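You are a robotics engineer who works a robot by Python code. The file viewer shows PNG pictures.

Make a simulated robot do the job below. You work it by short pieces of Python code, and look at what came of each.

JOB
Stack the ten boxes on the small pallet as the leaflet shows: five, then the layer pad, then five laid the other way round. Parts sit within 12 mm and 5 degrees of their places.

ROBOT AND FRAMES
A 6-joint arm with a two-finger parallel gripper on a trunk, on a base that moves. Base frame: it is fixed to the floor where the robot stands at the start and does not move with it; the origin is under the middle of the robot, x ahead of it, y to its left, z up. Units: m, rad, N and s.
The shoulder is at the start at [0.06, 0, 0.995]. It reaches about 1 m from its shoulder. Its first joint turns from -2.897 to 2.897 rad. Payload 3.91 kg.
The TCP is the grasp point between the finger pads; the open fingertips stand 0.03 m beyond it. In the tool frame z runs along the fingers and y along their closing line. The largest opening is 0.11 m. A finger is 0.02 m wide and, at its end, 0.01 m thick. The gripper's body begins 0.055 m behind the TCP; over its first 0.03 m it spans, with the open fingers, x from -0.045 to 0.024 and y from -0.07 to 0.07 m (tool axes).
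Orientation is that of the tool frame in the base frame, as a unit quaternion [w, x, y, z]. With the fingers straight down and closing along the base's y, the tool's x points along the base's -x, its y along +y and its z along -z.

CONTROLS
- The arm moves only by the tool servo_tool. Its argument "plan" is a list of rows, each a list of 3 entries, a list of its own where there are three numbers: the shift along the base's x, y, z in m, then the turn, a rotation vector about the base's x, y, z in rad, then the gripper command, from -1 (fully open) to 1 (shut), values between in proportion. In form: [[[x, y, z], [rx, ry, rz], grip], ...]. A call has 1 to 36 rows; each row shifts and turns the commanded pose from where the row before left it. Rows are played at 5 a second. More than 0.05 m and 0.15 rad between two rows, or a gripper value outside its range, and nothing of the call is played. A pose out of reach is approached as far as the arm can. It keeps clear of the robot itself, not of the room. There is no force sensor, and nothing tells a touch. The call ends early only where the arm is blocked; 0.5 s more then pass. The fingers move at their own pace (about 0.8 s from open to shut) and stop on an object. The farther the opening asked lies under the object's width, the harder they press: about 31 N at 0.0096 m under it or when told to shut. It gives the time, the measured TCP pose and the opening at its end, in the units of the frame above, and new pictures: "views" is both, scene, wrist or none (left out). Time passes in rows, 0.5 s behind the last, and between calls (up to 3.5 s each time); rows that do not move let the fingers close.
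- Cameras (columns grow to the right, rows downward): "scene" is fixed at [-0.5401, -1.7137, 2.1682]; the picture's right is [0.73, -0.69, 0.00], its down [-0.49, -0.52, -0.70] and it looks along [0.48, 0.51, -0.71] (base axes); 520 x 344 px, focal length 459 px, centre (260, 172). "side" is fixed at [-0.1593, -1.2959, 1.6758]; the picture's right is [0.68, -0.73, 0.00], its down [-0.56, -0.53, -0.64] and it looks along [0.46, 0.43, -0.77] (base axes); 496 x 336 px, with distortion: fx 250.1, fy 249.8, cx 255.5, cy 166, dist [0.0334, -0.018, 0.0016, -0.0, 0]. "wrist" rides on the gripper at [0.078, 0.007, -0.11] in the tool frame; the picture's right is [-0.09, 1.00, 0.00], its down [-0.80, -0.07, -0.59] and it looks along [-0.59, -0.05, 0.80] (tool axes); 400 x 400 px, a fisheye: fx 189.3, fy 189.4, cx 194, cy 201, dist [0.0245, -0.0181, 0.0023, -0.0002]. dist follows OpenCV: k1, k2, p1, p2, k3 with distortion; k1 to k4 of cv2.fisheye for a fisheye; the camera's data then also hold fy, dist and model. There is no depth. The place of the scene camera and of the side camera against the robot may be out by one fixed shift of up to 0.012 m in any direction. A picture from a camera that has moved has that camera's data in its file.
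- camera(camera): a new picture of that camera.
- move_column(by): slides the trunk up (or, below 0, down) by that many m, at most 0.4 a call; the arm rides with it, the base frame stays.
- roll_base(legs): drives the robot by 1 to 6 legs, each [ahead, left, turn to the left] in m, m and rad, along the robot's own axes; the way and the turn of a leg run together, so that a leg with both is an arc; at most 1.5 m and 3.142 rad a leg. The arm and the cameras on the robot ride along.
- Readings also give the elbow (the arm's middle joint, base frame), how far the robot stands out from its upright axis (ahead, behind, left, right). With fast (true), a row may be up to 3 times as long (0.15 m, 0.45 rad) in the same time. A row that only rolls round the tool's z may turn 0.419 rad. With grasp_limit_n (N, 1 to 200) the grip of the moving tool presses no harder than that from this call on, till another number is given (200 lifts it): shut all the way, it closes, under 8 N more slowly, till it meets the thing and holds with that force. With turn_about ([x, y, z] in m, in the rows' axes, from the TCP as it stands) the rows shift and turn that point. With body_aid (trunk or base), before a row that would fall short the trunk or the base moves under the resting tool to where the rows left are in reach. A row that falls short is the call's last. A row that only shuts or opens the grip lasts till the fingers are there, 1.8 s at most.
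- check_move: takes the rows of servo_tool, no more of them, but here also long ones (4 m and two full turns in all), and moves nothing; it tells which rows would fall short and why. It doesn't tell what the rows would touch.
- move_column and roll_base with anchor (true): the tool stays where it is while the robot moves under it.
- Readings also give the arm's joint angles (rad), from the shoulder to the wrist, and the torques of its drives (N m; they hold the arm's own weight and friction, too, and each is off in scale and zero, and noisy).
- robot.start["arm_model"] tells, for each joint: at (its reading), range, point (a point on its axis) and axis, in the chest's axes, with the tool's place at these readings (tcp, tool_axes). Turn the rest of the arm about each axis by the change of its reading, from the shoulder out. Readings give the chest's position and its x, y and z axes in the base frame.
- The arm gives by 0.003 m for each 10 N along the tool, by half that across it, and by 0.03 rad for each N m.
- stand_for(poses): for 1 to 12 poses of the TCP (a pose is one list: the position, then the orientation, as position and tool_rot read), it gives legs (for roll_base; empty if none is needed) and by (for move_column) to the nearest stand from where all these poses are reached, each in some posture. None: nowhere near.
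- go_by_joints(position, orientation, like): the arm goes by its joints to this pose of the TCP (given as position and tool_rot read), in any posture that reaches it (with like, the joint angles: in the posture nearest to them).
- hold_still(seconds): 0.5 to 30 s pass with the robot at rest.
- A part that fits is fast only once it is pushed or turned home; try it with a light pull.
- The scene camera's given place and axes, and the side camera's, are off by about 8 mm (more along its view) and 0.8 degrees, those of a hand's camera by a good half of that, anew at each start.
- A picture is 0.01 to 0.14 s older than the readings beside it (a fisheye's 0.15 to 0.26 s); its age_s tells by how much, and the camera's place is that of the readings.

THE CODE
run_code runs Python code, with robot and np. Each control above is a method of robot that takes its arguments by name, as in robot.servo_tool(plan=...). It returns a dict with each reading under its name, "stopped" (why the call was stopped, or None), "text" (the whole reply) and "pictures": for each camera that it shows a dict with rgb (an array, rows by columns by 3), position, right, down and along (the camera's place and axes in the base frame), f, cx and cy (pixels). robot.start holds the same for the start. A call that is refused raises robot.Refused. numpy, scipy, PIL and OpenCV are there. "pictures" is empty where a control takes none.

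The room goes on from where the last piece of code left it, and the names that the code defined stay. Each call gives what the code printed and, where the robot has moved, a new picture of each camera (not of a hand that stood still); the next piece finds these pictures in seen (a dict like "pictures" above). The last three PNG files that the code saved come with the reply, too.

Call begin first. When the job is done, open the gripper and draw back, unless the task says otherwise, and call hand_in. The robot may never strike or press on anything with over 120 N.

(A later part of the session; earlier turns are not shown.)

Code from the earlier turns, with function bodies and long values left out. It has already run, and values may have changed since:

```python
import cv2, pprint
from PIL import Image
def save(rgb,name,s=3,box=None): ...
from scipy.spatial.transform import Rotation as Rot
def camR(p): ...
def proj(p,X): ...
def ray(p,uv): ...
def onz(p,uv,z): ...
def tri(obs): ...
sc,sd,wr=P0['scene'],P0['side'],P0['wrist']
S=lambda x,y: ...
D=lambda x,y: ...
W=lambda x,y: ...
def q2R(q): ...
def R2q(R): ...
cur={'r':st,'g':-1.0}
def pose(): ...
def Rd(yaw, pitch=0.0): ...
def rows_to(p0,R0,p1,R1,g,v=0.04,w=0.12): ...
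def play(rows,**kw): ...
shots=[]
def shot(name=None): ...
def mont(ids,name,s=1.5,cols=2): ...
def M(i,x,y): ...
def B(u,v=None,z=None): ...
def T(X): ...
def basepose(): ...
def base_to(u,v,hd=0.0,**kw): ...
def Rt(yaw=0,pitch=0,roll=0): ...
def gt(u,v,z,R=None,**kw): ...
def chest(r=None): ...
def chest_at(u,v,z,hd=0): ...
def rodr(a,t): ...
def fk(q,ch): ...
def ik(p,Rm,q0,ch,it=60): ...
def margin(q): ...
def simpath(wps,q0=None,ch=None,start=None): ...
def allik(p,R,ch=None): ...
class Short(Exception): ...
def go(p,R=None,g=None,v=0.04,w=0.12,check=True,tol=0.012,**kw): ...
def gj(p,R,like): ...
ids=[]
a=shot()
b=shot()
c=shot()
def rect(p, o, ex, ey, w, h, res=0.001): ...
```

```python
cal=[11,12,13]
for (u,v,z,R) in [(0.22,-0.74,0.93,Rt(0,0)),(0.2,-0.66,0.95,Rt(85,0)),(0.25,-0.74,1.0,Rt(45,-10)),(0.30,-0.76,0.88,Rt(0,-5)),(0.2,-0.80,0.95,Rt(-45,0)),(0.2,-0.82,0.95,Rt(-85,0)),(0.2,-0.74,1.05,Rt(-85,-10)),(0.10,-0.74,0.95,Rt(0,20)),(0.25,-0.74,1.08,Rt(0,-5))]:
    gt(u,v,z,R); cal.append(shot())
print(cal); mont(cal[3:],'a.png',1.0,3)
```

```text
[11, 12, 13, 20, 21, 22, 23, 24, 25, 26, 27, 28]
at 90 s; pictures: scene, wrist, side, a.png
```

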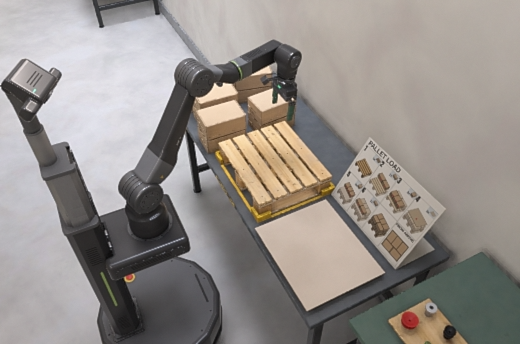

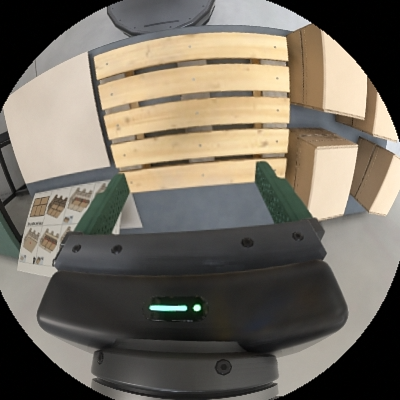

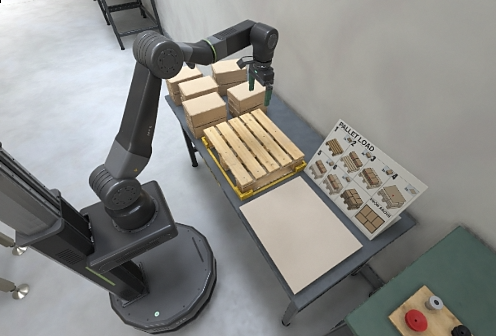

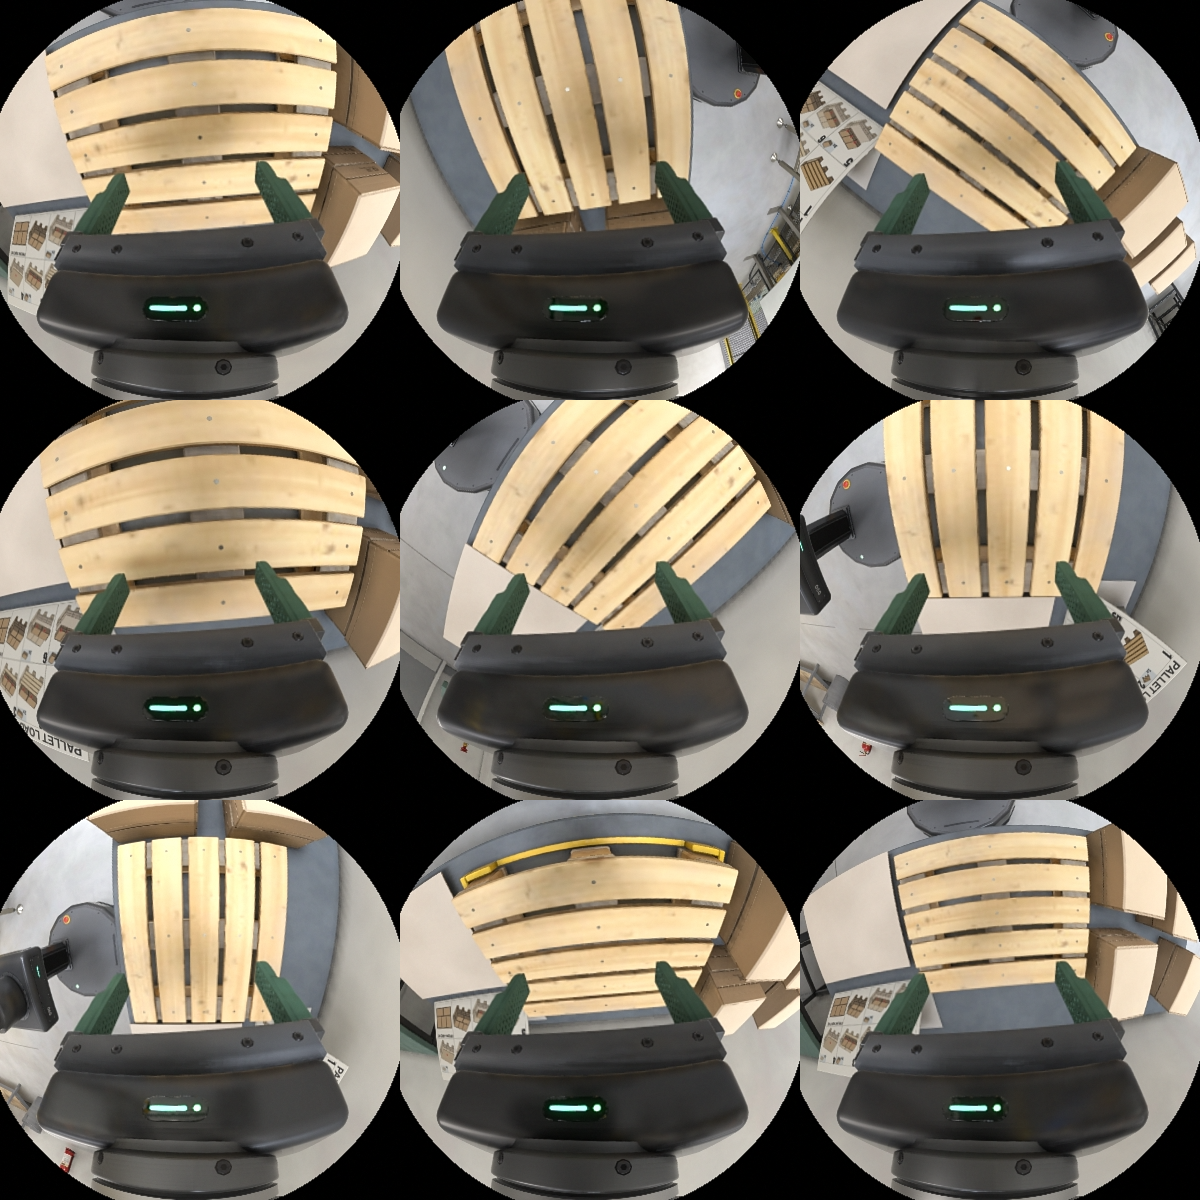

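```python
def top(p,z,u0,u1,v0,v1,res=0.001):
    # picture from above: up is +u, left is +v
    return rect(p,[u1,v1,z],[0,-1,0],[-1,0,0],v1-v0,u1-u0,res)
# rough deck height from the middle nail
N=lambda i,x,y:(shots[i],np.array([x%400,y%400],float))
Xn,e=tri([N(20,200,137),N(21,567,89),N(23,221,547),N(24,596,472),N(25,1004,468),N(11,191.3,168.7),N(12,119.5,156.5)]);print(T(Xn),e)
zd=Xn[2]
ims=[top(shots[i],zd,0.0,0.42,-0.97,-0.52,0.0012) for i in cal]
Image.fromarray(np.vstack([np.hstack(ims[i:i+4]) for i in range(0,12,4)])).save('a.png')
```

```text
[ 0.205  -0.7279  0.9273] [array([11.2, 39.8]), array([5.7, 6.6]), array([  45. , -125.2]), array([67.9, 47.5]), array([ -0.5, -10.8]), array([-3.4, 10.2]), array([-36.5, -61.2])]
at 90 s; pictures: a.png
```

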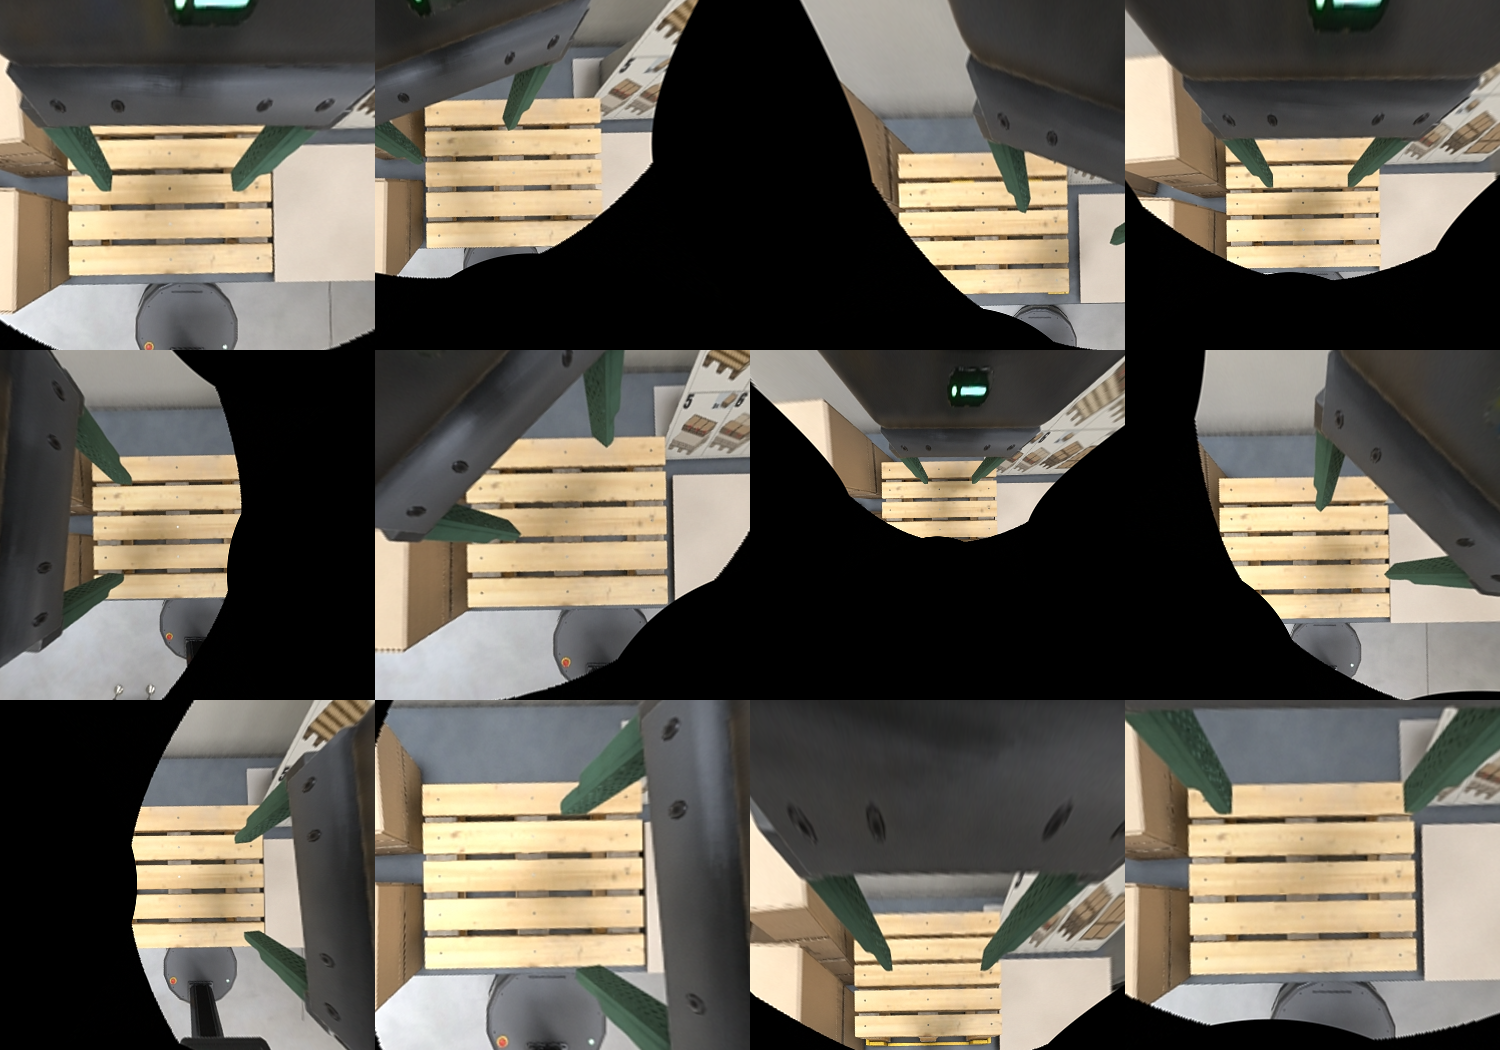

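```python
# mask of the free part of the wrist picture (open fingers)
mask=np.zeros((400,400),np.uint8); cv2.circle(mask,(194,201),208,255,-1)
poly=np.array([[40,400],[30,310],[50,245],[70,222],[100,182],[114,168],[130,168],[135,190],[120,229],[262,219],[250,182],[251,156],[270,156],[295,176],[318,212],[332,222],[332,258],[356,310],[345,400]],np.int32)
cv2.fillPoly(mask,[poly],0); mask[:3]=0;mask[:,:3]=0;mask[:,-3:]=0;mask[-3:]=0
def topm(p,z,*a):
    q=dict(p); q['rgb']=mask; return top(q,z,*a)>250
for z in np.arange(0.77,0.825,0.005):
    G=[];Mk=[]
    for i in cal:
        g=cv2.cvtColor(top(shots[i],z,0.05,0.38,-0.93,-0.55,0.002),cv2.COLOR_RGB2GRAY).astype(float); G.append(g-cv2.GaussianBlur(g,(0,0),8)); Mk.append(topm(shots[i],z,0.05,0.38,-0.93,-0.55,0.002))
    G=np.ma.array(G,mask=~np.array(Mk)); print(round(z,3),round(G.std(0).mean(),2),end='; ')
    if z==0.77 or G.std(0).mean()<best[0]: best=(G.std(0).mean(),z)
zd=best[1]
ims=[top(shots[i],zd,0.0,0.42,-0.97,-0.52,0.0012) for i in cal]
Image.fromarray(np.vstack([np.hstack(ims[i:i+4]) for i in range(0,12,4)])).save('a.png')
```

```text
0.77 22.14; 0.775 20.69; 0.78 18.97; 0.785 17.01; 0.79 15.5; 0.795 15.55; 0.8 17.5; 0.805 20.58; 0.81 23.44; 0.815 25.71; 0.82 27.5;
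at 90 s; pictures: a.png
```

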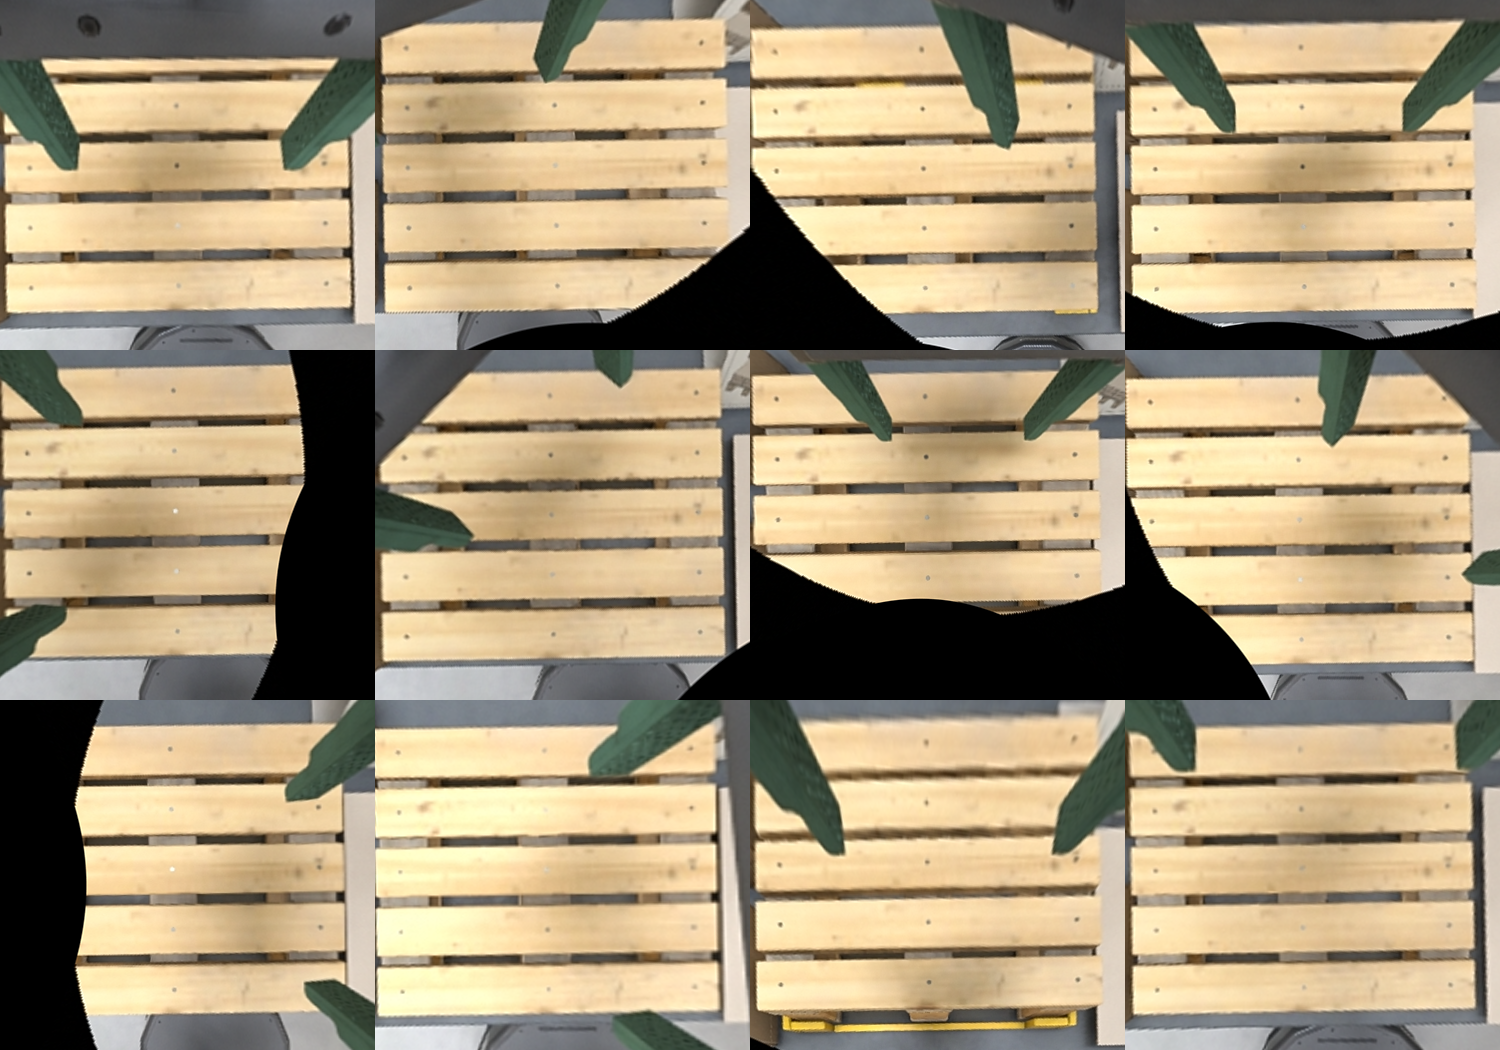

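```python
from scipy.optimize import least_squares
nails0=np.array([[0.42-(y-(x-178)*0.012)*0.0012,-0.52-(x+(y-166)*0.012)*0.0012,0.792] for y in (47,106,166,226,286) for x in (29,177,325)])
def detect_nails(p,nl,win=0.011):
    out=[]
    for k,n in enumerate(nl):
        a=(n[2],n[0]-0.018,n[0]+0.018,n[1]-0.018,n[1]+0.018,0.0005)
        if not topm(p,*a)[14:-14,14:-14].all(): continue
        im=top(p,*a).astype(float); c=(im[...,2]-im[...,0])/(im[...,0]+10)+0.0
        c=c+ -0.3*im[...,0]/np.median(im[...,0])
        d=cv2.GaussianBlur(c,(0,0),3)-cv2.GaussianBlur(c,(0,0),7)
        h=d.shape[0]//2; w=int(win/0.0005); sub=d[h-w:h+w,h-w:h+w]
        iy,ix=np.unravel_index(sub.argmax(),sub.shape); iy+=h-w; ix+=h-w
        if d[iy,ix]<0.02: continue
        dy=0.5*(d[iy-1,ix]-d[iy+1,ix])/(d[iy-1,ix]-2*d[iy,ix]+d[iy+1,ix]); dx=0.5*(d[iy,ix-1]-d[iy,ix+1])/(d[iy,ix-1]-2*d[iy,ix]+d[iy,ix+1])
        if abs(dx)>1 or abs(dy)>1: continue
        X=np.array([n[0]+0.018-(iy+dy+.5)*0.0005,n[1]+0.018-(ix+dx+.5)*0.0005,n[2]])
        out.append((k,proj(p,B(X))[0],d[iy,ix]))
    return out
obs=[(i,k,uv) for i in cal for k,uv,s in detect_nails(shots[i],nails0)]
print(len(obs))
def corr(p,h):
    q=dict(p); Rc=Rot.from_matrix(camR(p)).as_matrix(); Rn=Rot.from_rotvec(h[:3]).as_matrix()@Rc
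    q['right'],q['down'],q['along']=Rn; q['position']=p['position']+Rc.T@h[3:6]
    if len(h)>6: q['cx']=p['cx']+h[6]; q['cy']=p['cy']+h[7]; q['f']=p['f']*(1+h[8]); q['fy']=p['fy']*(1+h[8])
    return q
def resid(x,nh):
    h=x[:nh]; z=x[nh]; NL=np.c_[x[nh+1:].reshape(-1,2),np.full(15,z)]; C={i:corr(shots[i],h) for i in cal}; NB=B(NL)
    r=[proj(C[i],NB[k])[0]-uv for i,k,uv in obs]
    return np.r_[np.concatenate(r),h[:3]/0.01*0.3,h[3:6]/0.005*0.3]
for nh in (6,9):
    x0=np.r_[np.zeros(nh),0.792,nails0[:,:2].ravel()]
    s=least_squares(resid,x0,args=(nh,),loss='soft_l1',f_scale=0.5)
    r=resid(s.x,nh)[:-6].reshape(-1,2); print(nh,s.x[:nh+1],np.median(np.abs(r)),np.sqrt((r**2).mean()), 'before',np.median(np.abs(resid(x0,nh))))
    print([ (i,np.round(np.median(r[[o[0]==i for o in obs]],0),2).tolist()) for i in cal])
    if nh==6: s6=s
    else: s9=s
print(s.x[nh+1:].reshape(-1,2))
```

```text
109
6 [ 0.0084  0.0043 -0.0075  0.0051 -0.0011  0.0004  0.7962] 0.25616730624552275 0.36901577864476975 before 1.251094846837887
[(11, [-0.21, -0.58]), (12, [0.21, 0.22]), (13, [0.17, 0.32]), (20, [0.26, 0.61]), (21, [0.1, 0.08]), (22, [-0.31, -0.15]), (23, [-0.27, -0.39]), (24, [0.16, 0.28]), (25, [-0.62, -0.42]), (26, [0.24, 0.2]), (27, [0.33, -0.74]), (28, [-0.19, 0.05])]
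9 [ 0.0075 -0.005  -0.0093  0.0053 -0.0012  0.0003  1.8847 -0.1832  0.0007  0.7962] 0.24113177143920694 0.3661339304156385 before 1.251094846837887
[(11, [-0.24, -0.49]), (12, [0.24, 0.23]), (13, [0.18, 0.34]), (20, [0.23, 0.55]), (21, [0.08, 0.13]), (22, [-0.3, -0.13]), (23, [-0.25, -0.4]), (24, [0.12, 0.36]), (25, [-0.61, -0.43]), (26, [0.21, 0.18]), (27, [0.26, -0.62]), (28, [-0.18, 0.05])]
[[ 0.3596 -0.5543]
 [ 0.3616 -0.7271]
 [ 0.3624 -0.8994]
 [ 0.2894 -0.5555]
 [ 0.291  -0.7279]
 [ 0.292  -0.9001]
 [ 0.2191 -0.5559]
 [ 0.2207 -0.7283]
 [ 0.222  -0.9005]
 [ 0.1489 -0.5566]
 [ 0.1504 -0.7289]
 [ 0.1518 -0.9013]
 [ 0.0785 -0.5568]
 [ 0.0802 -0.7295]
 [ 0.0813 -0.9019]]
at 90 s; pictures: none, as the robot has not moved
```

```python
HE=s6.x[:6].copy(); ZD=s6.x[6]
NB=B(np.c_[s6.x[7:].reshape(-1,2),np.full(15,ZD)])
G=NB.reshape(5,3,3); ev=(G[:,0]-G[:,2]).mean(0); eu=(G[0]-G[4]).mean(0)
y1=np.degrees(np.arctan2(eu[1],eu[0])); y2=np.degrees(np.arctan2(ev[1],ev[0]))-90; print(y1,y2,np.linalg.norm(eu),np.linalg.norm(ev))
TY=(y1+y2)/2; TO=NB.mean(0)*[1,1,0]; RT=Rot.from_euler('z',TY,degrees=True)
nails=T(NB); print(TO,TY,nails[[0,2,7,12,14]])
def C(i): return corr(shots[i],HE)
for i in (1,3,5,7,14,15,16,28):
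    d=detect_nails(C(i),nails,0.011)
    if d: 
        e=np.array([T(onz(C(i),uv,ZD)[0])-nails[k] for k,uv,s in d]); print(i,len(d),np.median(e,0)*1000,e.std(0)*1000)
def grid(im,u0,u1,v0,v1,res,step=0.05,lines=False):
    im=np.ascontiguousarray(im)
    for u in np.arange(np.ceil(u0/0.01)*0.01,u1,0.01):
        y=int(round((u1-u)/res-.5)); big=abs(u/step-round(u/step))<1e-3
        cv2.line(im,(0,y),(im.shape[1] if (big and lines) else 14 if big else 6,y),(255,0,0),1)
        if big: cv2.putText(im,'%.2f'%u,(16,y+4),0,0.4,(200,0,0),1)
    for v in np.arange(np.ceil(v0/0.01)*0.01,v1,0.01):
        x=int(round((v1-v)/res-.5)); big=abs(v/step-round(v/step))<1e-3
        cv2.line(im,(x,0),(x,im.shape[0] if (big and lines) else 14 if big else 6),(255,0,0),1)
        if big: cv2.putText(im,'%.2f'%v,(x-16,26),0,0.4,(200,0,0),1)
    return im
def topg(i,z,u0,u1,v0,v1,res=0.0005): return grid(top(C(i),z,u0,u1,v0,v1,res),u0,u1,v0,v1,res)
Image.fromarray(topg(28,ZD,-0.25,0.25,-0.25,0.25)).save('a.png')
Image.fromarray(topg(26,ZD,-0.25,0.25,-0.25,0.25)).save('b.png')
```

```text
-15.5075270343131 -15.527563921764752 0.28142467864410986 0.3449260310750674
[ 0.4563 -0.6909  0.    ] -15.517545478038926 [[ 0.1405  0.1729  0.7962]
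 [ 0.1406 -0.1723  0.7962]
 [ 0.0001 -0.0001  0.7962]
 [-0.1407  0.1728  0.7962]
 [-0.1409 -0.1724  0.7962]]
3 3 [-0.1325 -0.4367 -0.    ] [0.0098 0.0648 0.    ]
14 3 [-0.2555  1.9301 -0.    ] [0.4359 0.5777 0.    ]
15 1 [ 0.3393 -0.2727 -0.    ] [0. 0. 0.]
16 3 [ 1.8228  1.5023 -0.    ] [1.0134 0.3672 0.    ]
28 13 [-0.0765  0.4596 -0.    ] [0.4125 0.3362 0.    ]
at 90 s; pictures: a.png, b.png
```

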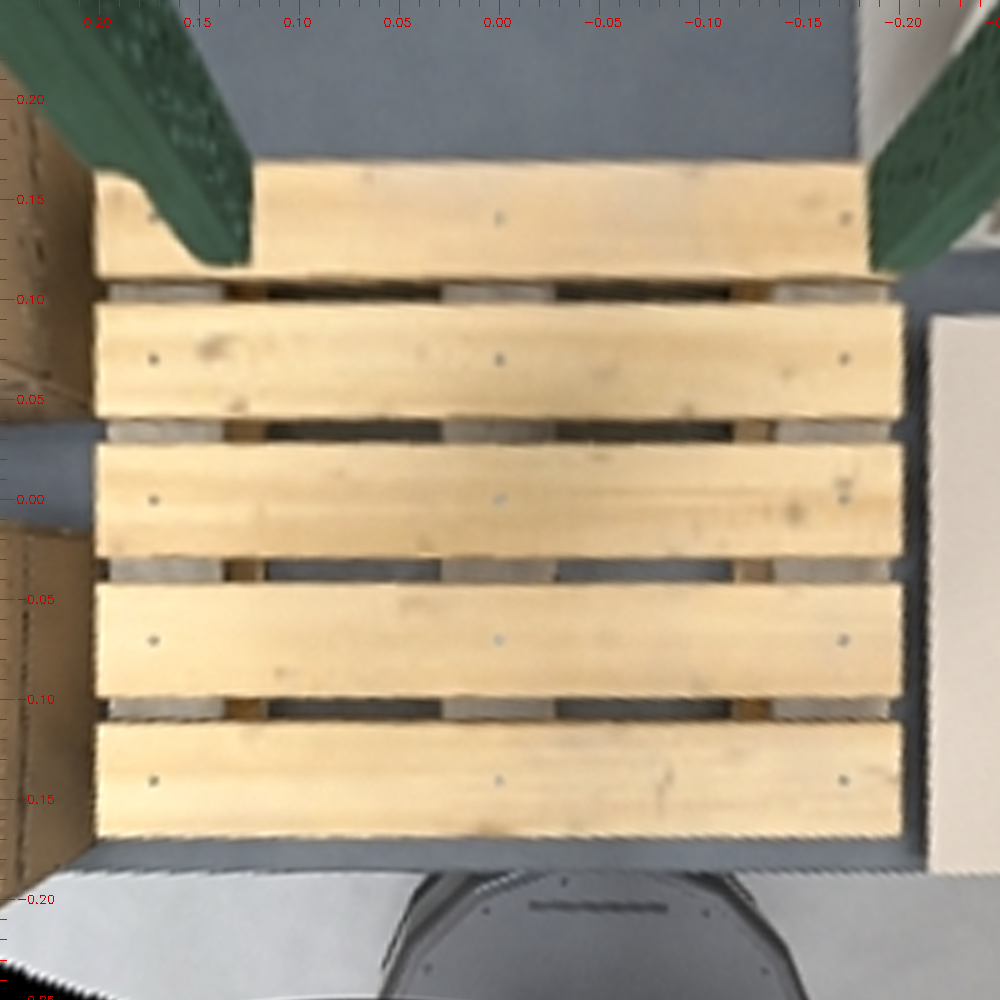

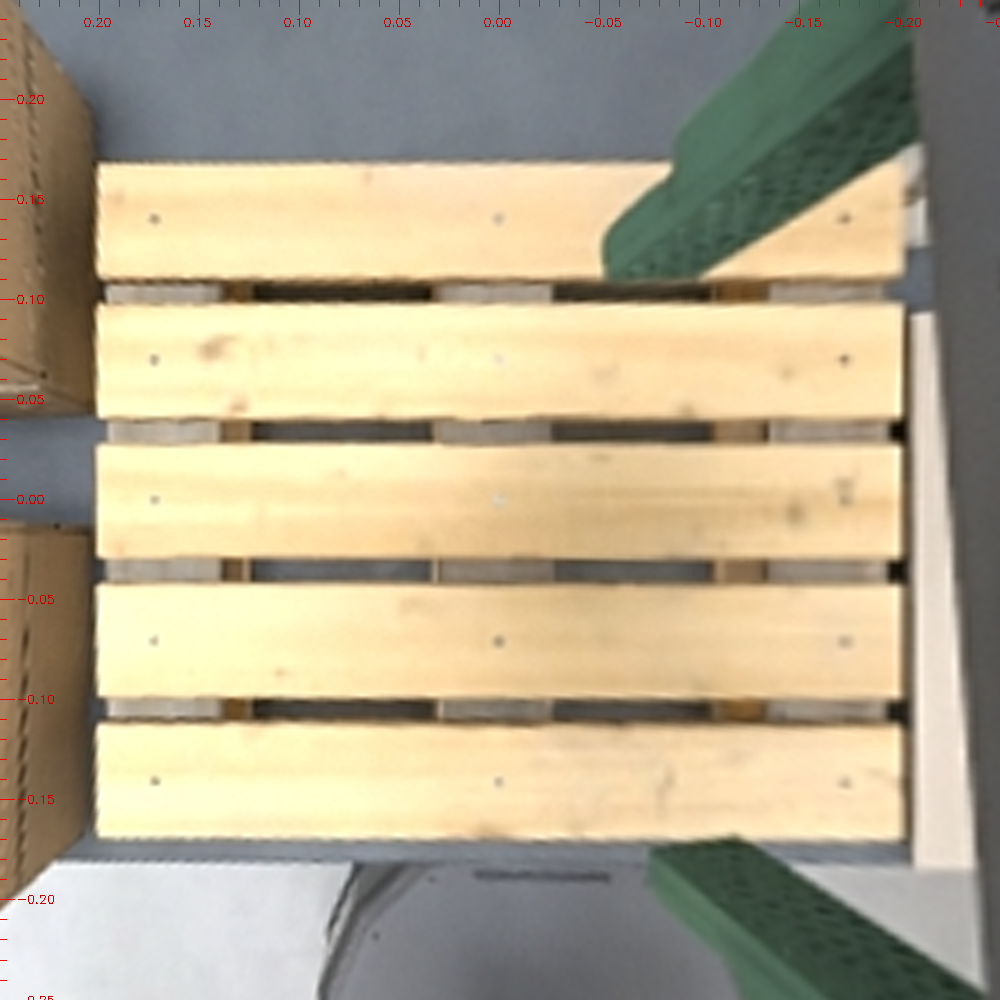

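```python
def M(i,x,y): return (C(i),np.array([(x%600+.5)/1.5-.5,(y%600+.5)/1.5-.5]))
def F(i,x,y): return (C(i),np.array([399-((x+.5)/3-.5),399-((y+.5)/3-.5+100)]))   # flipped 3x crops
def W3(i,x,y): return (C(i),np.array([(x+.5)/3-.5,(y+.5)/3-.5]))
pts={'A--':[M(0,145,146),M(1,872,140),W3(2,677,163),F(6,697,292)],'A-+':[M(0,266,153),M(1,961,136),W3(2,843,174),W3(3,1093,324),F(4,143,340)],'A++':[M(0,247,311),M(1,967,266),W3(2,860,416),W3(3,1085,524)],'A+-':[M(1,883,271),W3(2,696,421),W3(3,993,526)],
'C--':[M(1,682,178),W3(2,248,226),W3(3,598,263),F(4,950,281),F(5,576,298),F(6,1184,259)],'C-+':[M(1,743,161),W3(2,392,186),W3(3,776,266),F(4,727,296),F(5,275,320),F(6,1062,268)],'C+-':[M(1,696,281),W3(2,267,452),W3(3,608,528)],
'Cbot-+':[F(4,720,546),F(5,378,591),F(6,1000,515)],'Cbot--':[F(4,898,513),F(5,599,586),F(6,1113,474)],
'Cmid-+':[F(4,727,441),F(5,328,480),F(6,1036,405)],
'Abot--':[F(4,390,559),F(5,123,553),F(6,686,576)],
'tabcorner':[M(0,299,121),F(4,198,579),F(6,410,638)],'tabcornerlow':[F(4,212,601),F(6,424,661)],
'pad-+':[M(13,170,711),M(14,999,674),W3(3,161,378),M(11,113,136)],
'pad++':[M(13,291,915),F(15,381,642),F(16,513,634)],'pad+-':[F(15,930,573),F(16,1073,516),M(11,27,335),W3(3,53,648)],'pad--':[M(13,22,857),M(14,723,715)],
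'leafBL':[F(15,368,613),F(16,479,601)],'leafBR':[F(15,888,551),F(16,1019,499)]
}
X={}
for k,v in pts.items():
    x,e=tri(v); X[k]=T(x); print(k,X[k],np.abs(e).max())
Image.fromarray(np.hstack([topg(i,0.873,-0.25,0.30,0.2,0.75,0.0008) for i in (1,2)])).save('a.png')
```

```text
A-- [-0.1899  0.5757  0.8677] 1.5
A-+ [-0.1906  0.7014  0.8657] 1.3
A++ [-0.0001  0.7009  0.8704] 0.4
A+- [0.0007 0.5747 0.8696] 0.4
C-- [-0.203   0.2472  0.8675] 1.7
C-+ [-0.1979  0.3749  0.8671] 0.9
C+- [-0.0146  0.241   0.8708] 1.9
Cbot-+ [-0.2068  0.3714  0.7036] 0.6
Cbot-- [-0.2079  0.2474  0.7023] 1.1
Cmid-+ [-0.2036  0.3725  0.7854] 0.7
Abot-- [-0.2002  0.5779  0.7057] 0.4
tabcorner [-0.2239  0.7286  0.6954] 0.4
tabcornerlow [-0.2273  0.725   0.6764] 0.2
pad-+ [-0.2109 -0.2495  0.7296] 1.3
pad++ [ 0.1121 -0.2539  0.7306] 0.8
pad+- [ 0.1155 -0.6516  0.725 ] 0.5
pad-- [-0.214  -0.6454  0.7253] 0.3
leafBL [ 0.1648 -0.2217  0.7004] 0.6
leafBR [ 0.172  -0.6479  0.7006] 0.6
at 90 s; pictures: a.png
```

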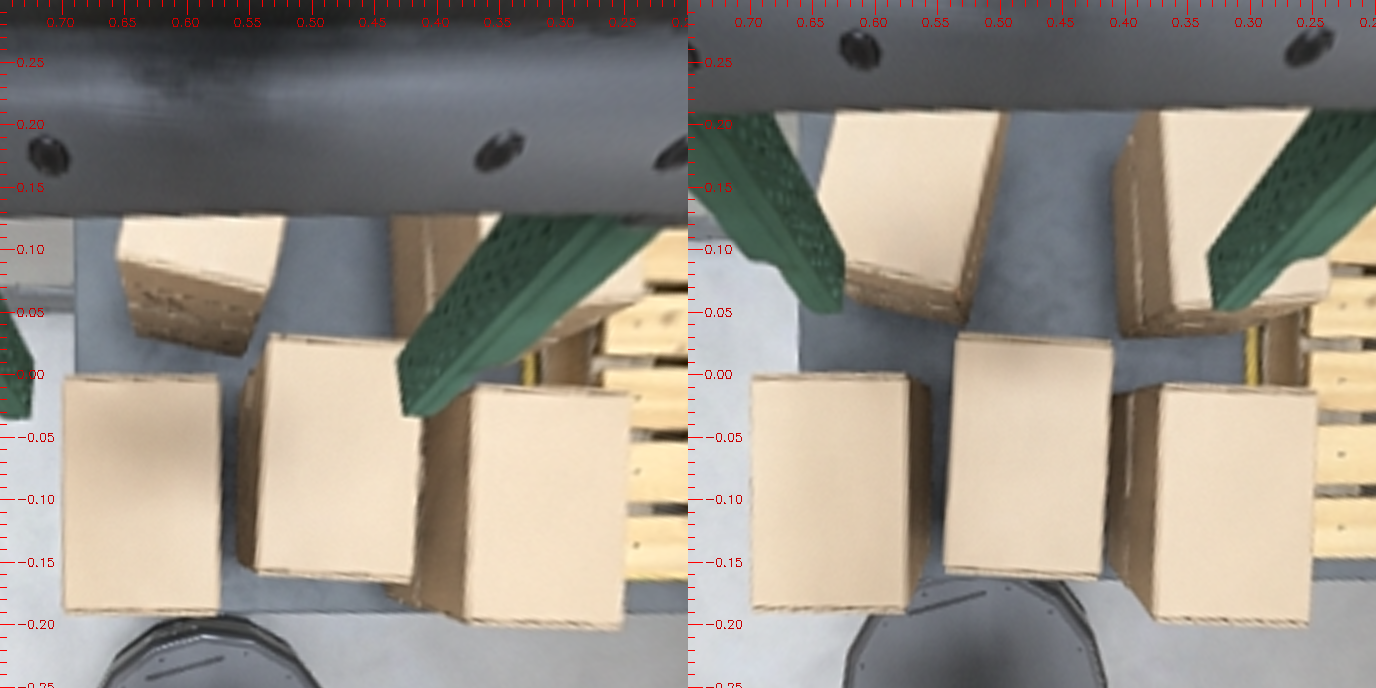

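```python
BL,BW,BH=0.190,0.126,0.084; ZT=0.700
def RH(yaw=0,down=0): return Rt(yaw,90-down,90)
def gopen(w): return float(np.clip(1-2*w/0.11,-1,1))
print(T(pose()[0]),basepose())
gt(-0.05,-0.03,1.10,Rt(0,0))
base_to(-0.56,0.42)
sv=[]
for (u,v,z,R) in [(0.18,0.32,1.08,Rt(0,-5)),(0.18,0.58,1.08,Rt(0,-5)),(0.0,0.58,1.08,Rt(0,0)),(0.0,0.36,1.08,Rt(0,0))]:
    gt(u,v,z,R); sv.append(shot())
print(sv)
ims=[topg(i,0.868,-0.25,0.32,0.2,0.75,0.0009) for i in sv]
Image.fromarray(np.vstack([np.hstack(ims[:2]),np.hstack(ims[2:])])).save('a.png')
```

```text
[ 0.0306 -0.0121  1.0787] (np.float64(-0.638975071756892), np.float64(-0.11570288615985129), np.float64(-1.0982305807549473))
base [-0.564  0.411 -0.239] tcp [0.0247 0.5027 1.1001]
[29, 30, 31, 32]
at 107 s; pictures: scene, wrist, side, a.png
```

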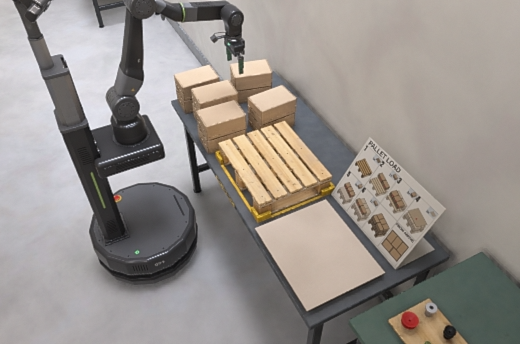

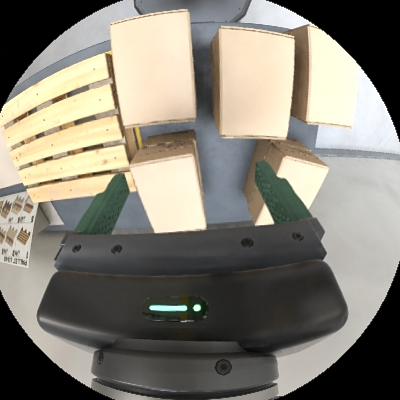

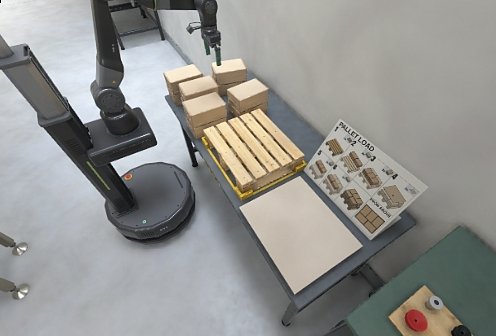

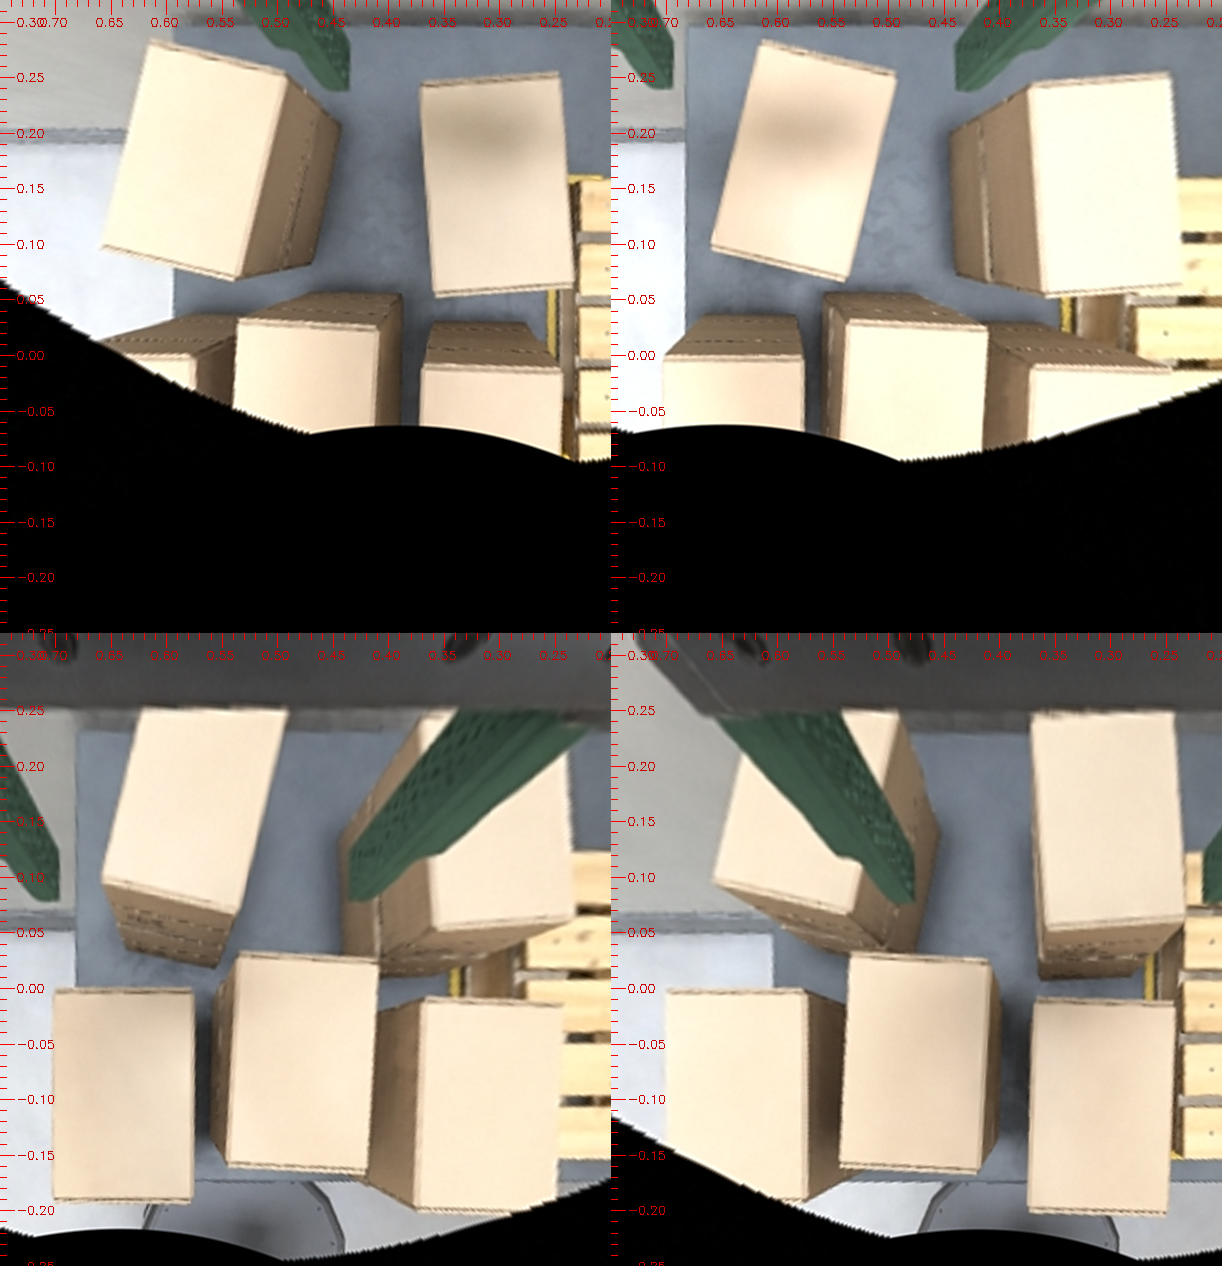

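```python
from scipy.ndimage import map_coordinates, gaussian_filter1d
def corners(b,L=None,Wd=None):
    L=L or BL; Wd=Wd or BW; a=np.radians(b[2]); e=np.array([np.cos(a),np.sin(a)]); n=np.array([-e[1],e[0]]); c=np.array(b[:2])
    return np.array([c-e*L/2-n*Wd/2,c+e*L/2-n*Wd/2,c+e*L/2+n*Wd/2,c-e*L/2+n*Wd/2])
def edgepts(p,b,z,L,Wd,win,msk=None,nseg=5):
    msk=mask if msk is None else msk
    cs=corners(b,L,Wd); out=[]; rgb=np.asarray(p['rgb']).astype(float); ss=np.arange(-win-0.003,win+0.003,0.00025)
    for k in range(4):
        a,c=cs[k],cs[(k+1)%4]; d=(c-a)/np.linalg.norm(c-a); n=np.array([d[1],-d[0]])
        for j in range(nseg):
            t=0.06+0.88*(j+(np.arange(8)+.5)/8)/nseg; base=a+t[:,None]*(c-a)
            Pp=base[:,None,:]+ss[None,:,None]*n; uv=proj(p,B(np.c_[Pp.reshape(-1,2),np.full(Pp.shape[0]*Pp.shape[1],z)]))
            if uv.min()<1 or uv.max()>398 or (msk[np.round(uv[:,1]).astype(int),np.round(uv[:,0]).astype(int)]==0).any(): continue
            pr=np.stack([map_coordinates(rgb[...,ch],[uv[:,1],uv[:,0]],order=1).reshape(8,-1).mean(0) for ch in range(3)],1)
            gr=np.linalg.norm(gaussian_filter1d(pr,3,axis=0,order=1),axis=1)[12:-12]
            i=gr.argmax()
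            if gr[i]<1.0 or i==0 or i==len(gr)-1: continue
            out.append((k,base.mean(0)+ss[12+i]*n,gr[i]))
    return out
def fitbox(ids,b,z,L=None,Wd=None,free=False,win=0.010,msk=None,verbose=True):
    L=L or BL; Wd=Wd or BW; x=np.array([b[0],b[1],b[2],L,Wd],float)
    for w in (win,0.006,0.004):
        E=[e for i in ids for e in edgepts(C(i),x[:3],z,x[3],x[4],w,msk)]
        def f(y):
            a=np.radians(y[2]); e=np.array([np.cos(a),np.sin(a)]); n=np.array([-e[1],e[0]]); l,wd=(y[3],y[4]) if free else (L,Wd); r=[]
            for k,pt,g in E:
                d=pt-y[:2]; r.append([-d@n-wd/2,d@e-l/2,d@n-wd/2,-d@e-l/2][k])
            return np.r_[np.array(r)*1000,(y[3]-L)*10,(y[4]-Wd)*10]
        s=least_squares(f,x,loss='soft_l1',f_scale=0.7,x_scale=[.001,.001,1,.001,.001]); x=s.x
    r=f(x)[:-2]; ks=np.array([e[0] for e in E])
    if verbose: print('fit',np.round(x if free else x[:3],4),'edges',[(int((ks==k).sum()),round(float(np.median(r[ks==k])),1) if (ks==k).any() else None) for k in range(4)],'rms',round(float(np.sqrt((r**2).mean())),2))
    return x[:3]
def overlay(i,z,bs,u0,u1,v0,v1,res=0.0007,dims=(None,None),col=(0,0,255)):
    im=topg(i,z,u0,u1,v0,v1,res)
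    for b in bs:
        cs=corners(b,*dims); px=np.c_[(v1-cs[:,1])/res-.5,(u1-cs[:,0])/res-.5]
        for k in range(4):
            a,c=px[k],px[(k+1)%4]
            for t0,t1 in((0,.15),(.45,.55),(.85,1)):
                cv2.line(im,tuple(np.round((a+(c-a)*t0)*16).astype(int).tolist()),tuple(np.round((a+(c-a)*t1)*16).astype(int).tolist()),col,1,cv2.LINE_AA,4)
    return im
bx={'A':[-0.096,0.638,0],'B':[-0.066,0.477,-3],'C':[-0.106,0.31,-1.5],'D':[0.153,0.302,4],'E':[0.176,0.576,-13]}
for k,ids in {'A':[31],'B':[31,32],'C':[32],'D':[29],'E':[30]}.items():
    fitbox(ids,bx[k],0.868,free=True); bx[k]=fitbox(ids,bx[k],0.868)
for i in (31,32): fitbox([i],bx['B'],0.868,free=True)
for i in (29,30): fitbox([i],bx['E'],0.868,free=True)
```

```text
fit [-0.0978  0.6393 -0.1369  0.1855  0.1287] edges [(5, -0.0), (5, 0.0), (5, 0.0), (5, 0.3)] rms 1.09
fit [-0.099   0.6393 -0.3868] edges [(5, 1.3), (5, -1.0), (5, 1.2), (5, -2.7)] rms 1.55
fit [-0.0669  0.4771 -3.0694  0.1953  0.128 ] edges [(10, 0.0), (10, 0.0), (10, -0.1), (10, 0.0)] rms 0.77
fit [-0.0697  0.4771 -2.9738] edges [(10, 1.0), (4, -0.7), (10, 1.0), (10, -0.2)] rms 1.19
fit [-0.1094  0.309  -1.7416  0.1883  0.1283] edges [(5, 0.1), (5, -0.1), (5, -0.1), (4, 0.2)] rms 0.7
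fit [-0.1064  0.3091 -0.3315] edges [(5, 1.4), (5, 1.5), (5, 1.4), (5, 1.2)] rms 2.07
fit [0.1505 0.3027 3.9518 0.1889 0.128 ] edges [(5, 0.0), (5, -0.0), (5, -0.0), (5, -0.0)] rms 0.12
fit [0.1506 0.3026 3.9529] edges [(5, 1.0), (5, -0.5), (5, 1.0), (5, -0.5)] rms 0.77
fit [  0.1721   0.5771 -13.7407   0.1894   0.1277] edges [(5, 0.0), (5, -0.1), (5, 0.0), (5, -0.0)] rms 0.24
fit [  0.1722   0.5772 -13.7434] edges [(5, 1.0), (5, -0.3), (5, 0.8), (5, -0.4)] rms 0.7
fit [-0.0667  0.4781 -3.1764  0.1955  0.128 ] edges [(5, 0.0), (5, 0.0), (5, -0.0), (5, 0.0)] rms 0.1
fit [-0.067   0.476  -3.0287  0.1952  0.128 ] edges [(5, 0.0), (5, 0.2), (5, 0.0), (5, 0.0)] rms 0.16
fit [  0.1753   0.575  -13.599    0.1831   0.1287] edges [(5, 0.0), (4, -0.0), (5, -0.0), (5, 0.0)] rms 0.11
fit [  0.1721   0.5772 -13.6979   0.1893   0.1277] edges [(5, 0.0), (5, 0.0), (5, 0.0), (5, 0.0)] rms 0.24
at 107 s; pictures: none, as the robot has not moved
```

```python
BL,BW=0.195,0.128
for k,ids in {'A':[31],'B':[31,32],'C':[32],'D':[29],'E':[30]}.items():
    pass
im=np.hstack([overlay(i,0.868,[[-0.0668,0.477,-3.1]],-0.19,0.06,0.39,0.57,0.0003) for i in (31,32)])
Image.fromarray(im).save('a.png')
```

```text
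at 107 s; pictures: a.png
```

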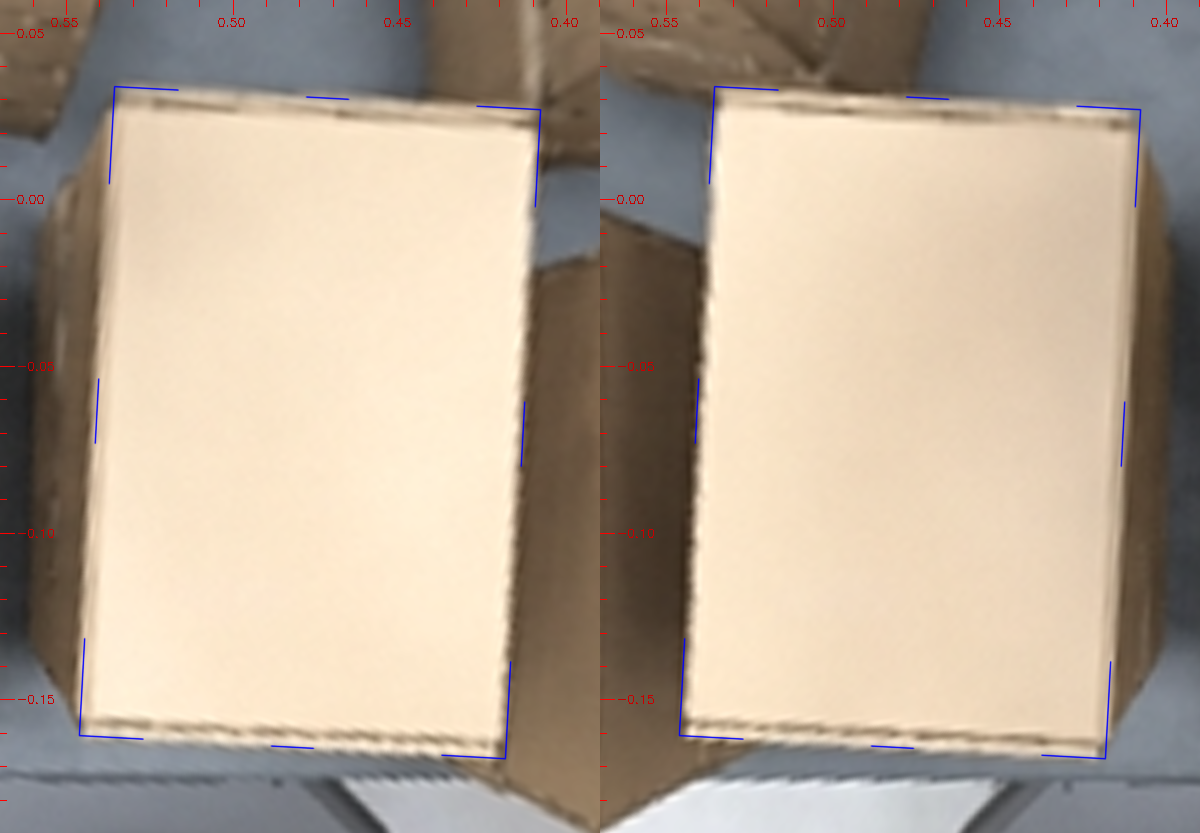

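```python
BH=0.083; ZT=0.700; Z2=ZT+2*BH; Z1=ZT+BH; LIN=0.1845
def edgepts(p,b,z,L,Wd,win,msk=None,nseg=5):
    msk=mask if msk is None else msk
    cs=corners(b,L,Wd); out=[]; rgb=np.asarray(p['rgb']).astype(float); ss=np.arange(-win-0.003,win+0.003,0.00025)
    for k in range(4):
        a,c=cs[k],cs[(k+1)%4]; d=(c-a)/np.linalg.norm(c-a); n=np.array([d[1],-d[0]])
        for j in range(nseg):
            t=0.06+0.88*(j+(np.arange(8)+.5)/8)/nseg; base=a+t[:,None]*(c-a)
            Pp=base[:,None,:]+ss[None,:,None]*n; uv=proj(p,B(np.c_[Pp.reshape(-1,2),np.full(Pp.shape[0]*Pp.shape[1],z)]))
            if uv.min()<1 or uv.max()>398 or (msk[np.round(uv[:,1]).astype(int),np.round(uv[:,0]).astype(int)]==0).any(): continue
            pr=np.stack([map_coordinates(rgb[...,ch],[uv[:,1],uv[:,0]],order=1).reshape(8,-1).mean(0) for ch in range(3)],1)
            g3=gaussian_filter1d(pr,3,axis=0,order=1)[12:-12]
            flap=(k%2==1 and abs(L-LIN)<0.008)
            gr=-g3.mean(1)*1.7 if flap else np.linalg.norm(g3,axis=1)
            th=max(1.0,(0.25 if flap else 0.6)*gr.max())
            pk=[i for i in range(1,len(gr)-1) if gr[i]>=th and gr[i]>=gr[i-1] and gr[i]>gr[i+1]]
            if pk: out.append((k,base.mean(0)+ss[12+pk[0]]*n,gr[pk[0]]))
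    return out
_fitbox=fitbox
def fb(ids,b,z,**kw): return _fitbox(ids,b,z,L=LIN,Wd=BW,**kw)
for k,ids in {'A':[31],'B':[31,32],'C':[32],'D':[29],'E':[30]}.items():
    fb(ids,bx[k],Z2,free=True); bx[k]=fb(ids,bx[k],Z2)
def dirs(yaw):
    a=np.radians(yaw); return np.array([np.cos(a),np.sin(a)]),np.array([-np.sin(a),np.cos(a)])
def grip(w=None,g=None,**kw):
    cur['g']=gopen(w) if g is None else g
    r=play([[[0,0,0],[0,0,0],float(cur['g'])]],**kw); return r['width']
def pull(b,ztop,dist,depth=0.045,w=0.075,clear=0.014,zsafe=None):
    e,n=dirs(b[2]); R=Rt(b[2],0); p=np.array(b[:2])+e*(BL/2+0.010+clear); zs=zsafe or ztop+0.07
    gt(*p,zs,R,g=gopen(w)); gt(*p,ztop-depth+0.03,R,v=0.025)
    p2=p-e*(clear+dist); gt(*p2,ztop-depth+0.03,R,v=0.008)
    gt(*(p2+e*0.008),ztop-depth+0.03,R); gt(*(p2+e*0.008),zs,R)
b=bx['A']; e,n=dirs(b[2]); p=np.array(b[:2])+e*(BL/2+0.024)
gt(*p,Z2+0.07,Rt(b[2],0),g=gopen(0.075)); gt(*p,Z2-0.015,v=0.025); a=shot()
print(cur['r']['text'])
save(shots[a]['rgb'],'a.png',2)
```

```text
fit [-0.0967  0.6396 -0.0715  0.1841  0.1292] edges [(5, 0.2), (5, 0.1), (5, 0.2), (5, 0.0)] rms 1.02
fit [-0.0967  0.6396 -0.0689] edges [(5, 0.8), (5, 0.0), (5, 1.0), (5, -0.0)] rms 1.01
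fit [-0.067   0.477  -3.0899  0.184   0.1288] edges [(10, 0.1), (10, -0.0), (10, 0.0), (10, 0.0)] rms 0.37
fit [-0.067   0.477  -3.0701] edges [(10, 0.4), (10, -0.3), (10, 0.4), (10, -0.2)] rms 0.49
fit [-0.1069  0.3086 -1.8479  0.1838  0.1292] edges [(5, 0.2), (5, 0.0), (5, 0.1), (5, -0.0)] rms 0.25
fit [-0.1069  0.3086 -1.8498] edges [(5, 0.8), (5, -0.5), (5, 0.7), (5, -0.3)] rms 0.53
fit [0.1539 0.3027 3.9792 0.184  0.1288] edges [(5, 0.0), (5, -0.0), (5, -0.0), (5, 0.0)] rms 0.14
fit [0.1538 0.3027 3.9581] edges [(5, 0.5), (5, -0.3), (5, 0.3), (5, -0.2)] rms 0.34
fit [  0.1755   0.5764 -13.7157   0.1842   0.1284] edges [(5, 0.0), (5, 0.0), (5, -0.1), (5, -0.0)] rms 0.29
fit [  0.1756   0.5764 -13.6711] edges [(5, 0.3), (5, -0.3), (5, 0.2), (5, -0.2)] rms 0.32
Traceback (most recent call last):
  File "code22", line 35, in <module>
    gt(*p,Z2+0.07,Rt(b[2],0),g=gopen(0.075)); gt(*p,Z2-0.015,v=0.025); a=shot()
                                              ~~^^^^^^^^^^^^^^^^^^^^^
TypeError: gt() got multiple values for argument 'v'
at 109 s; pictures: scene, wrist, side
```

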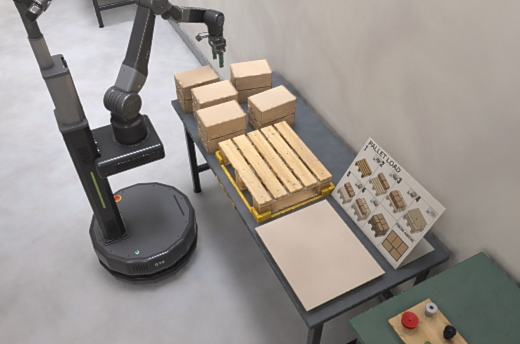

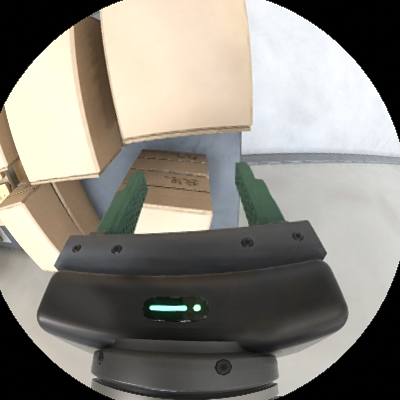

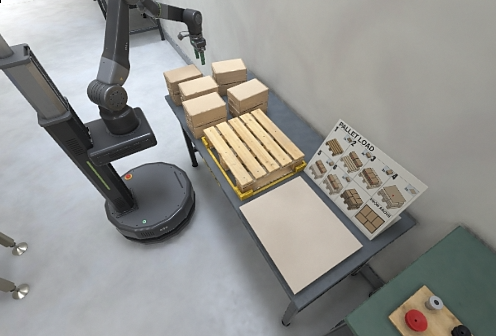

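```python
def gt(u_,v_,z_,R=None,/,**kw): return go(B(u_,v_,z_),R,**kw)
print(T(pose()[0]),cur['r']['width'])
pull(bx['A'],Z2,0.060)
gt(-0.06,0.62,1.05,Rt(0,0),g=-1); a=shot()
bA=fb([a],[bx['A'][0]-0.06,bx['A'][1],0],Z2)
Image.fromarray(overlay(a,Z2,[bA],-0.3,0.1,0.35,0.75)).save('a.png')
```

```text
[0.0259 0.6408 0.9361] 0.0749
fit [-0.1549  0.6384  0.2347] edges [(5, 0.2), (5, -0.3), (5, 0.5), (5, -0.2)] rms 1.0
at 117 s; pictures: scene, wrist, side, a.png
```

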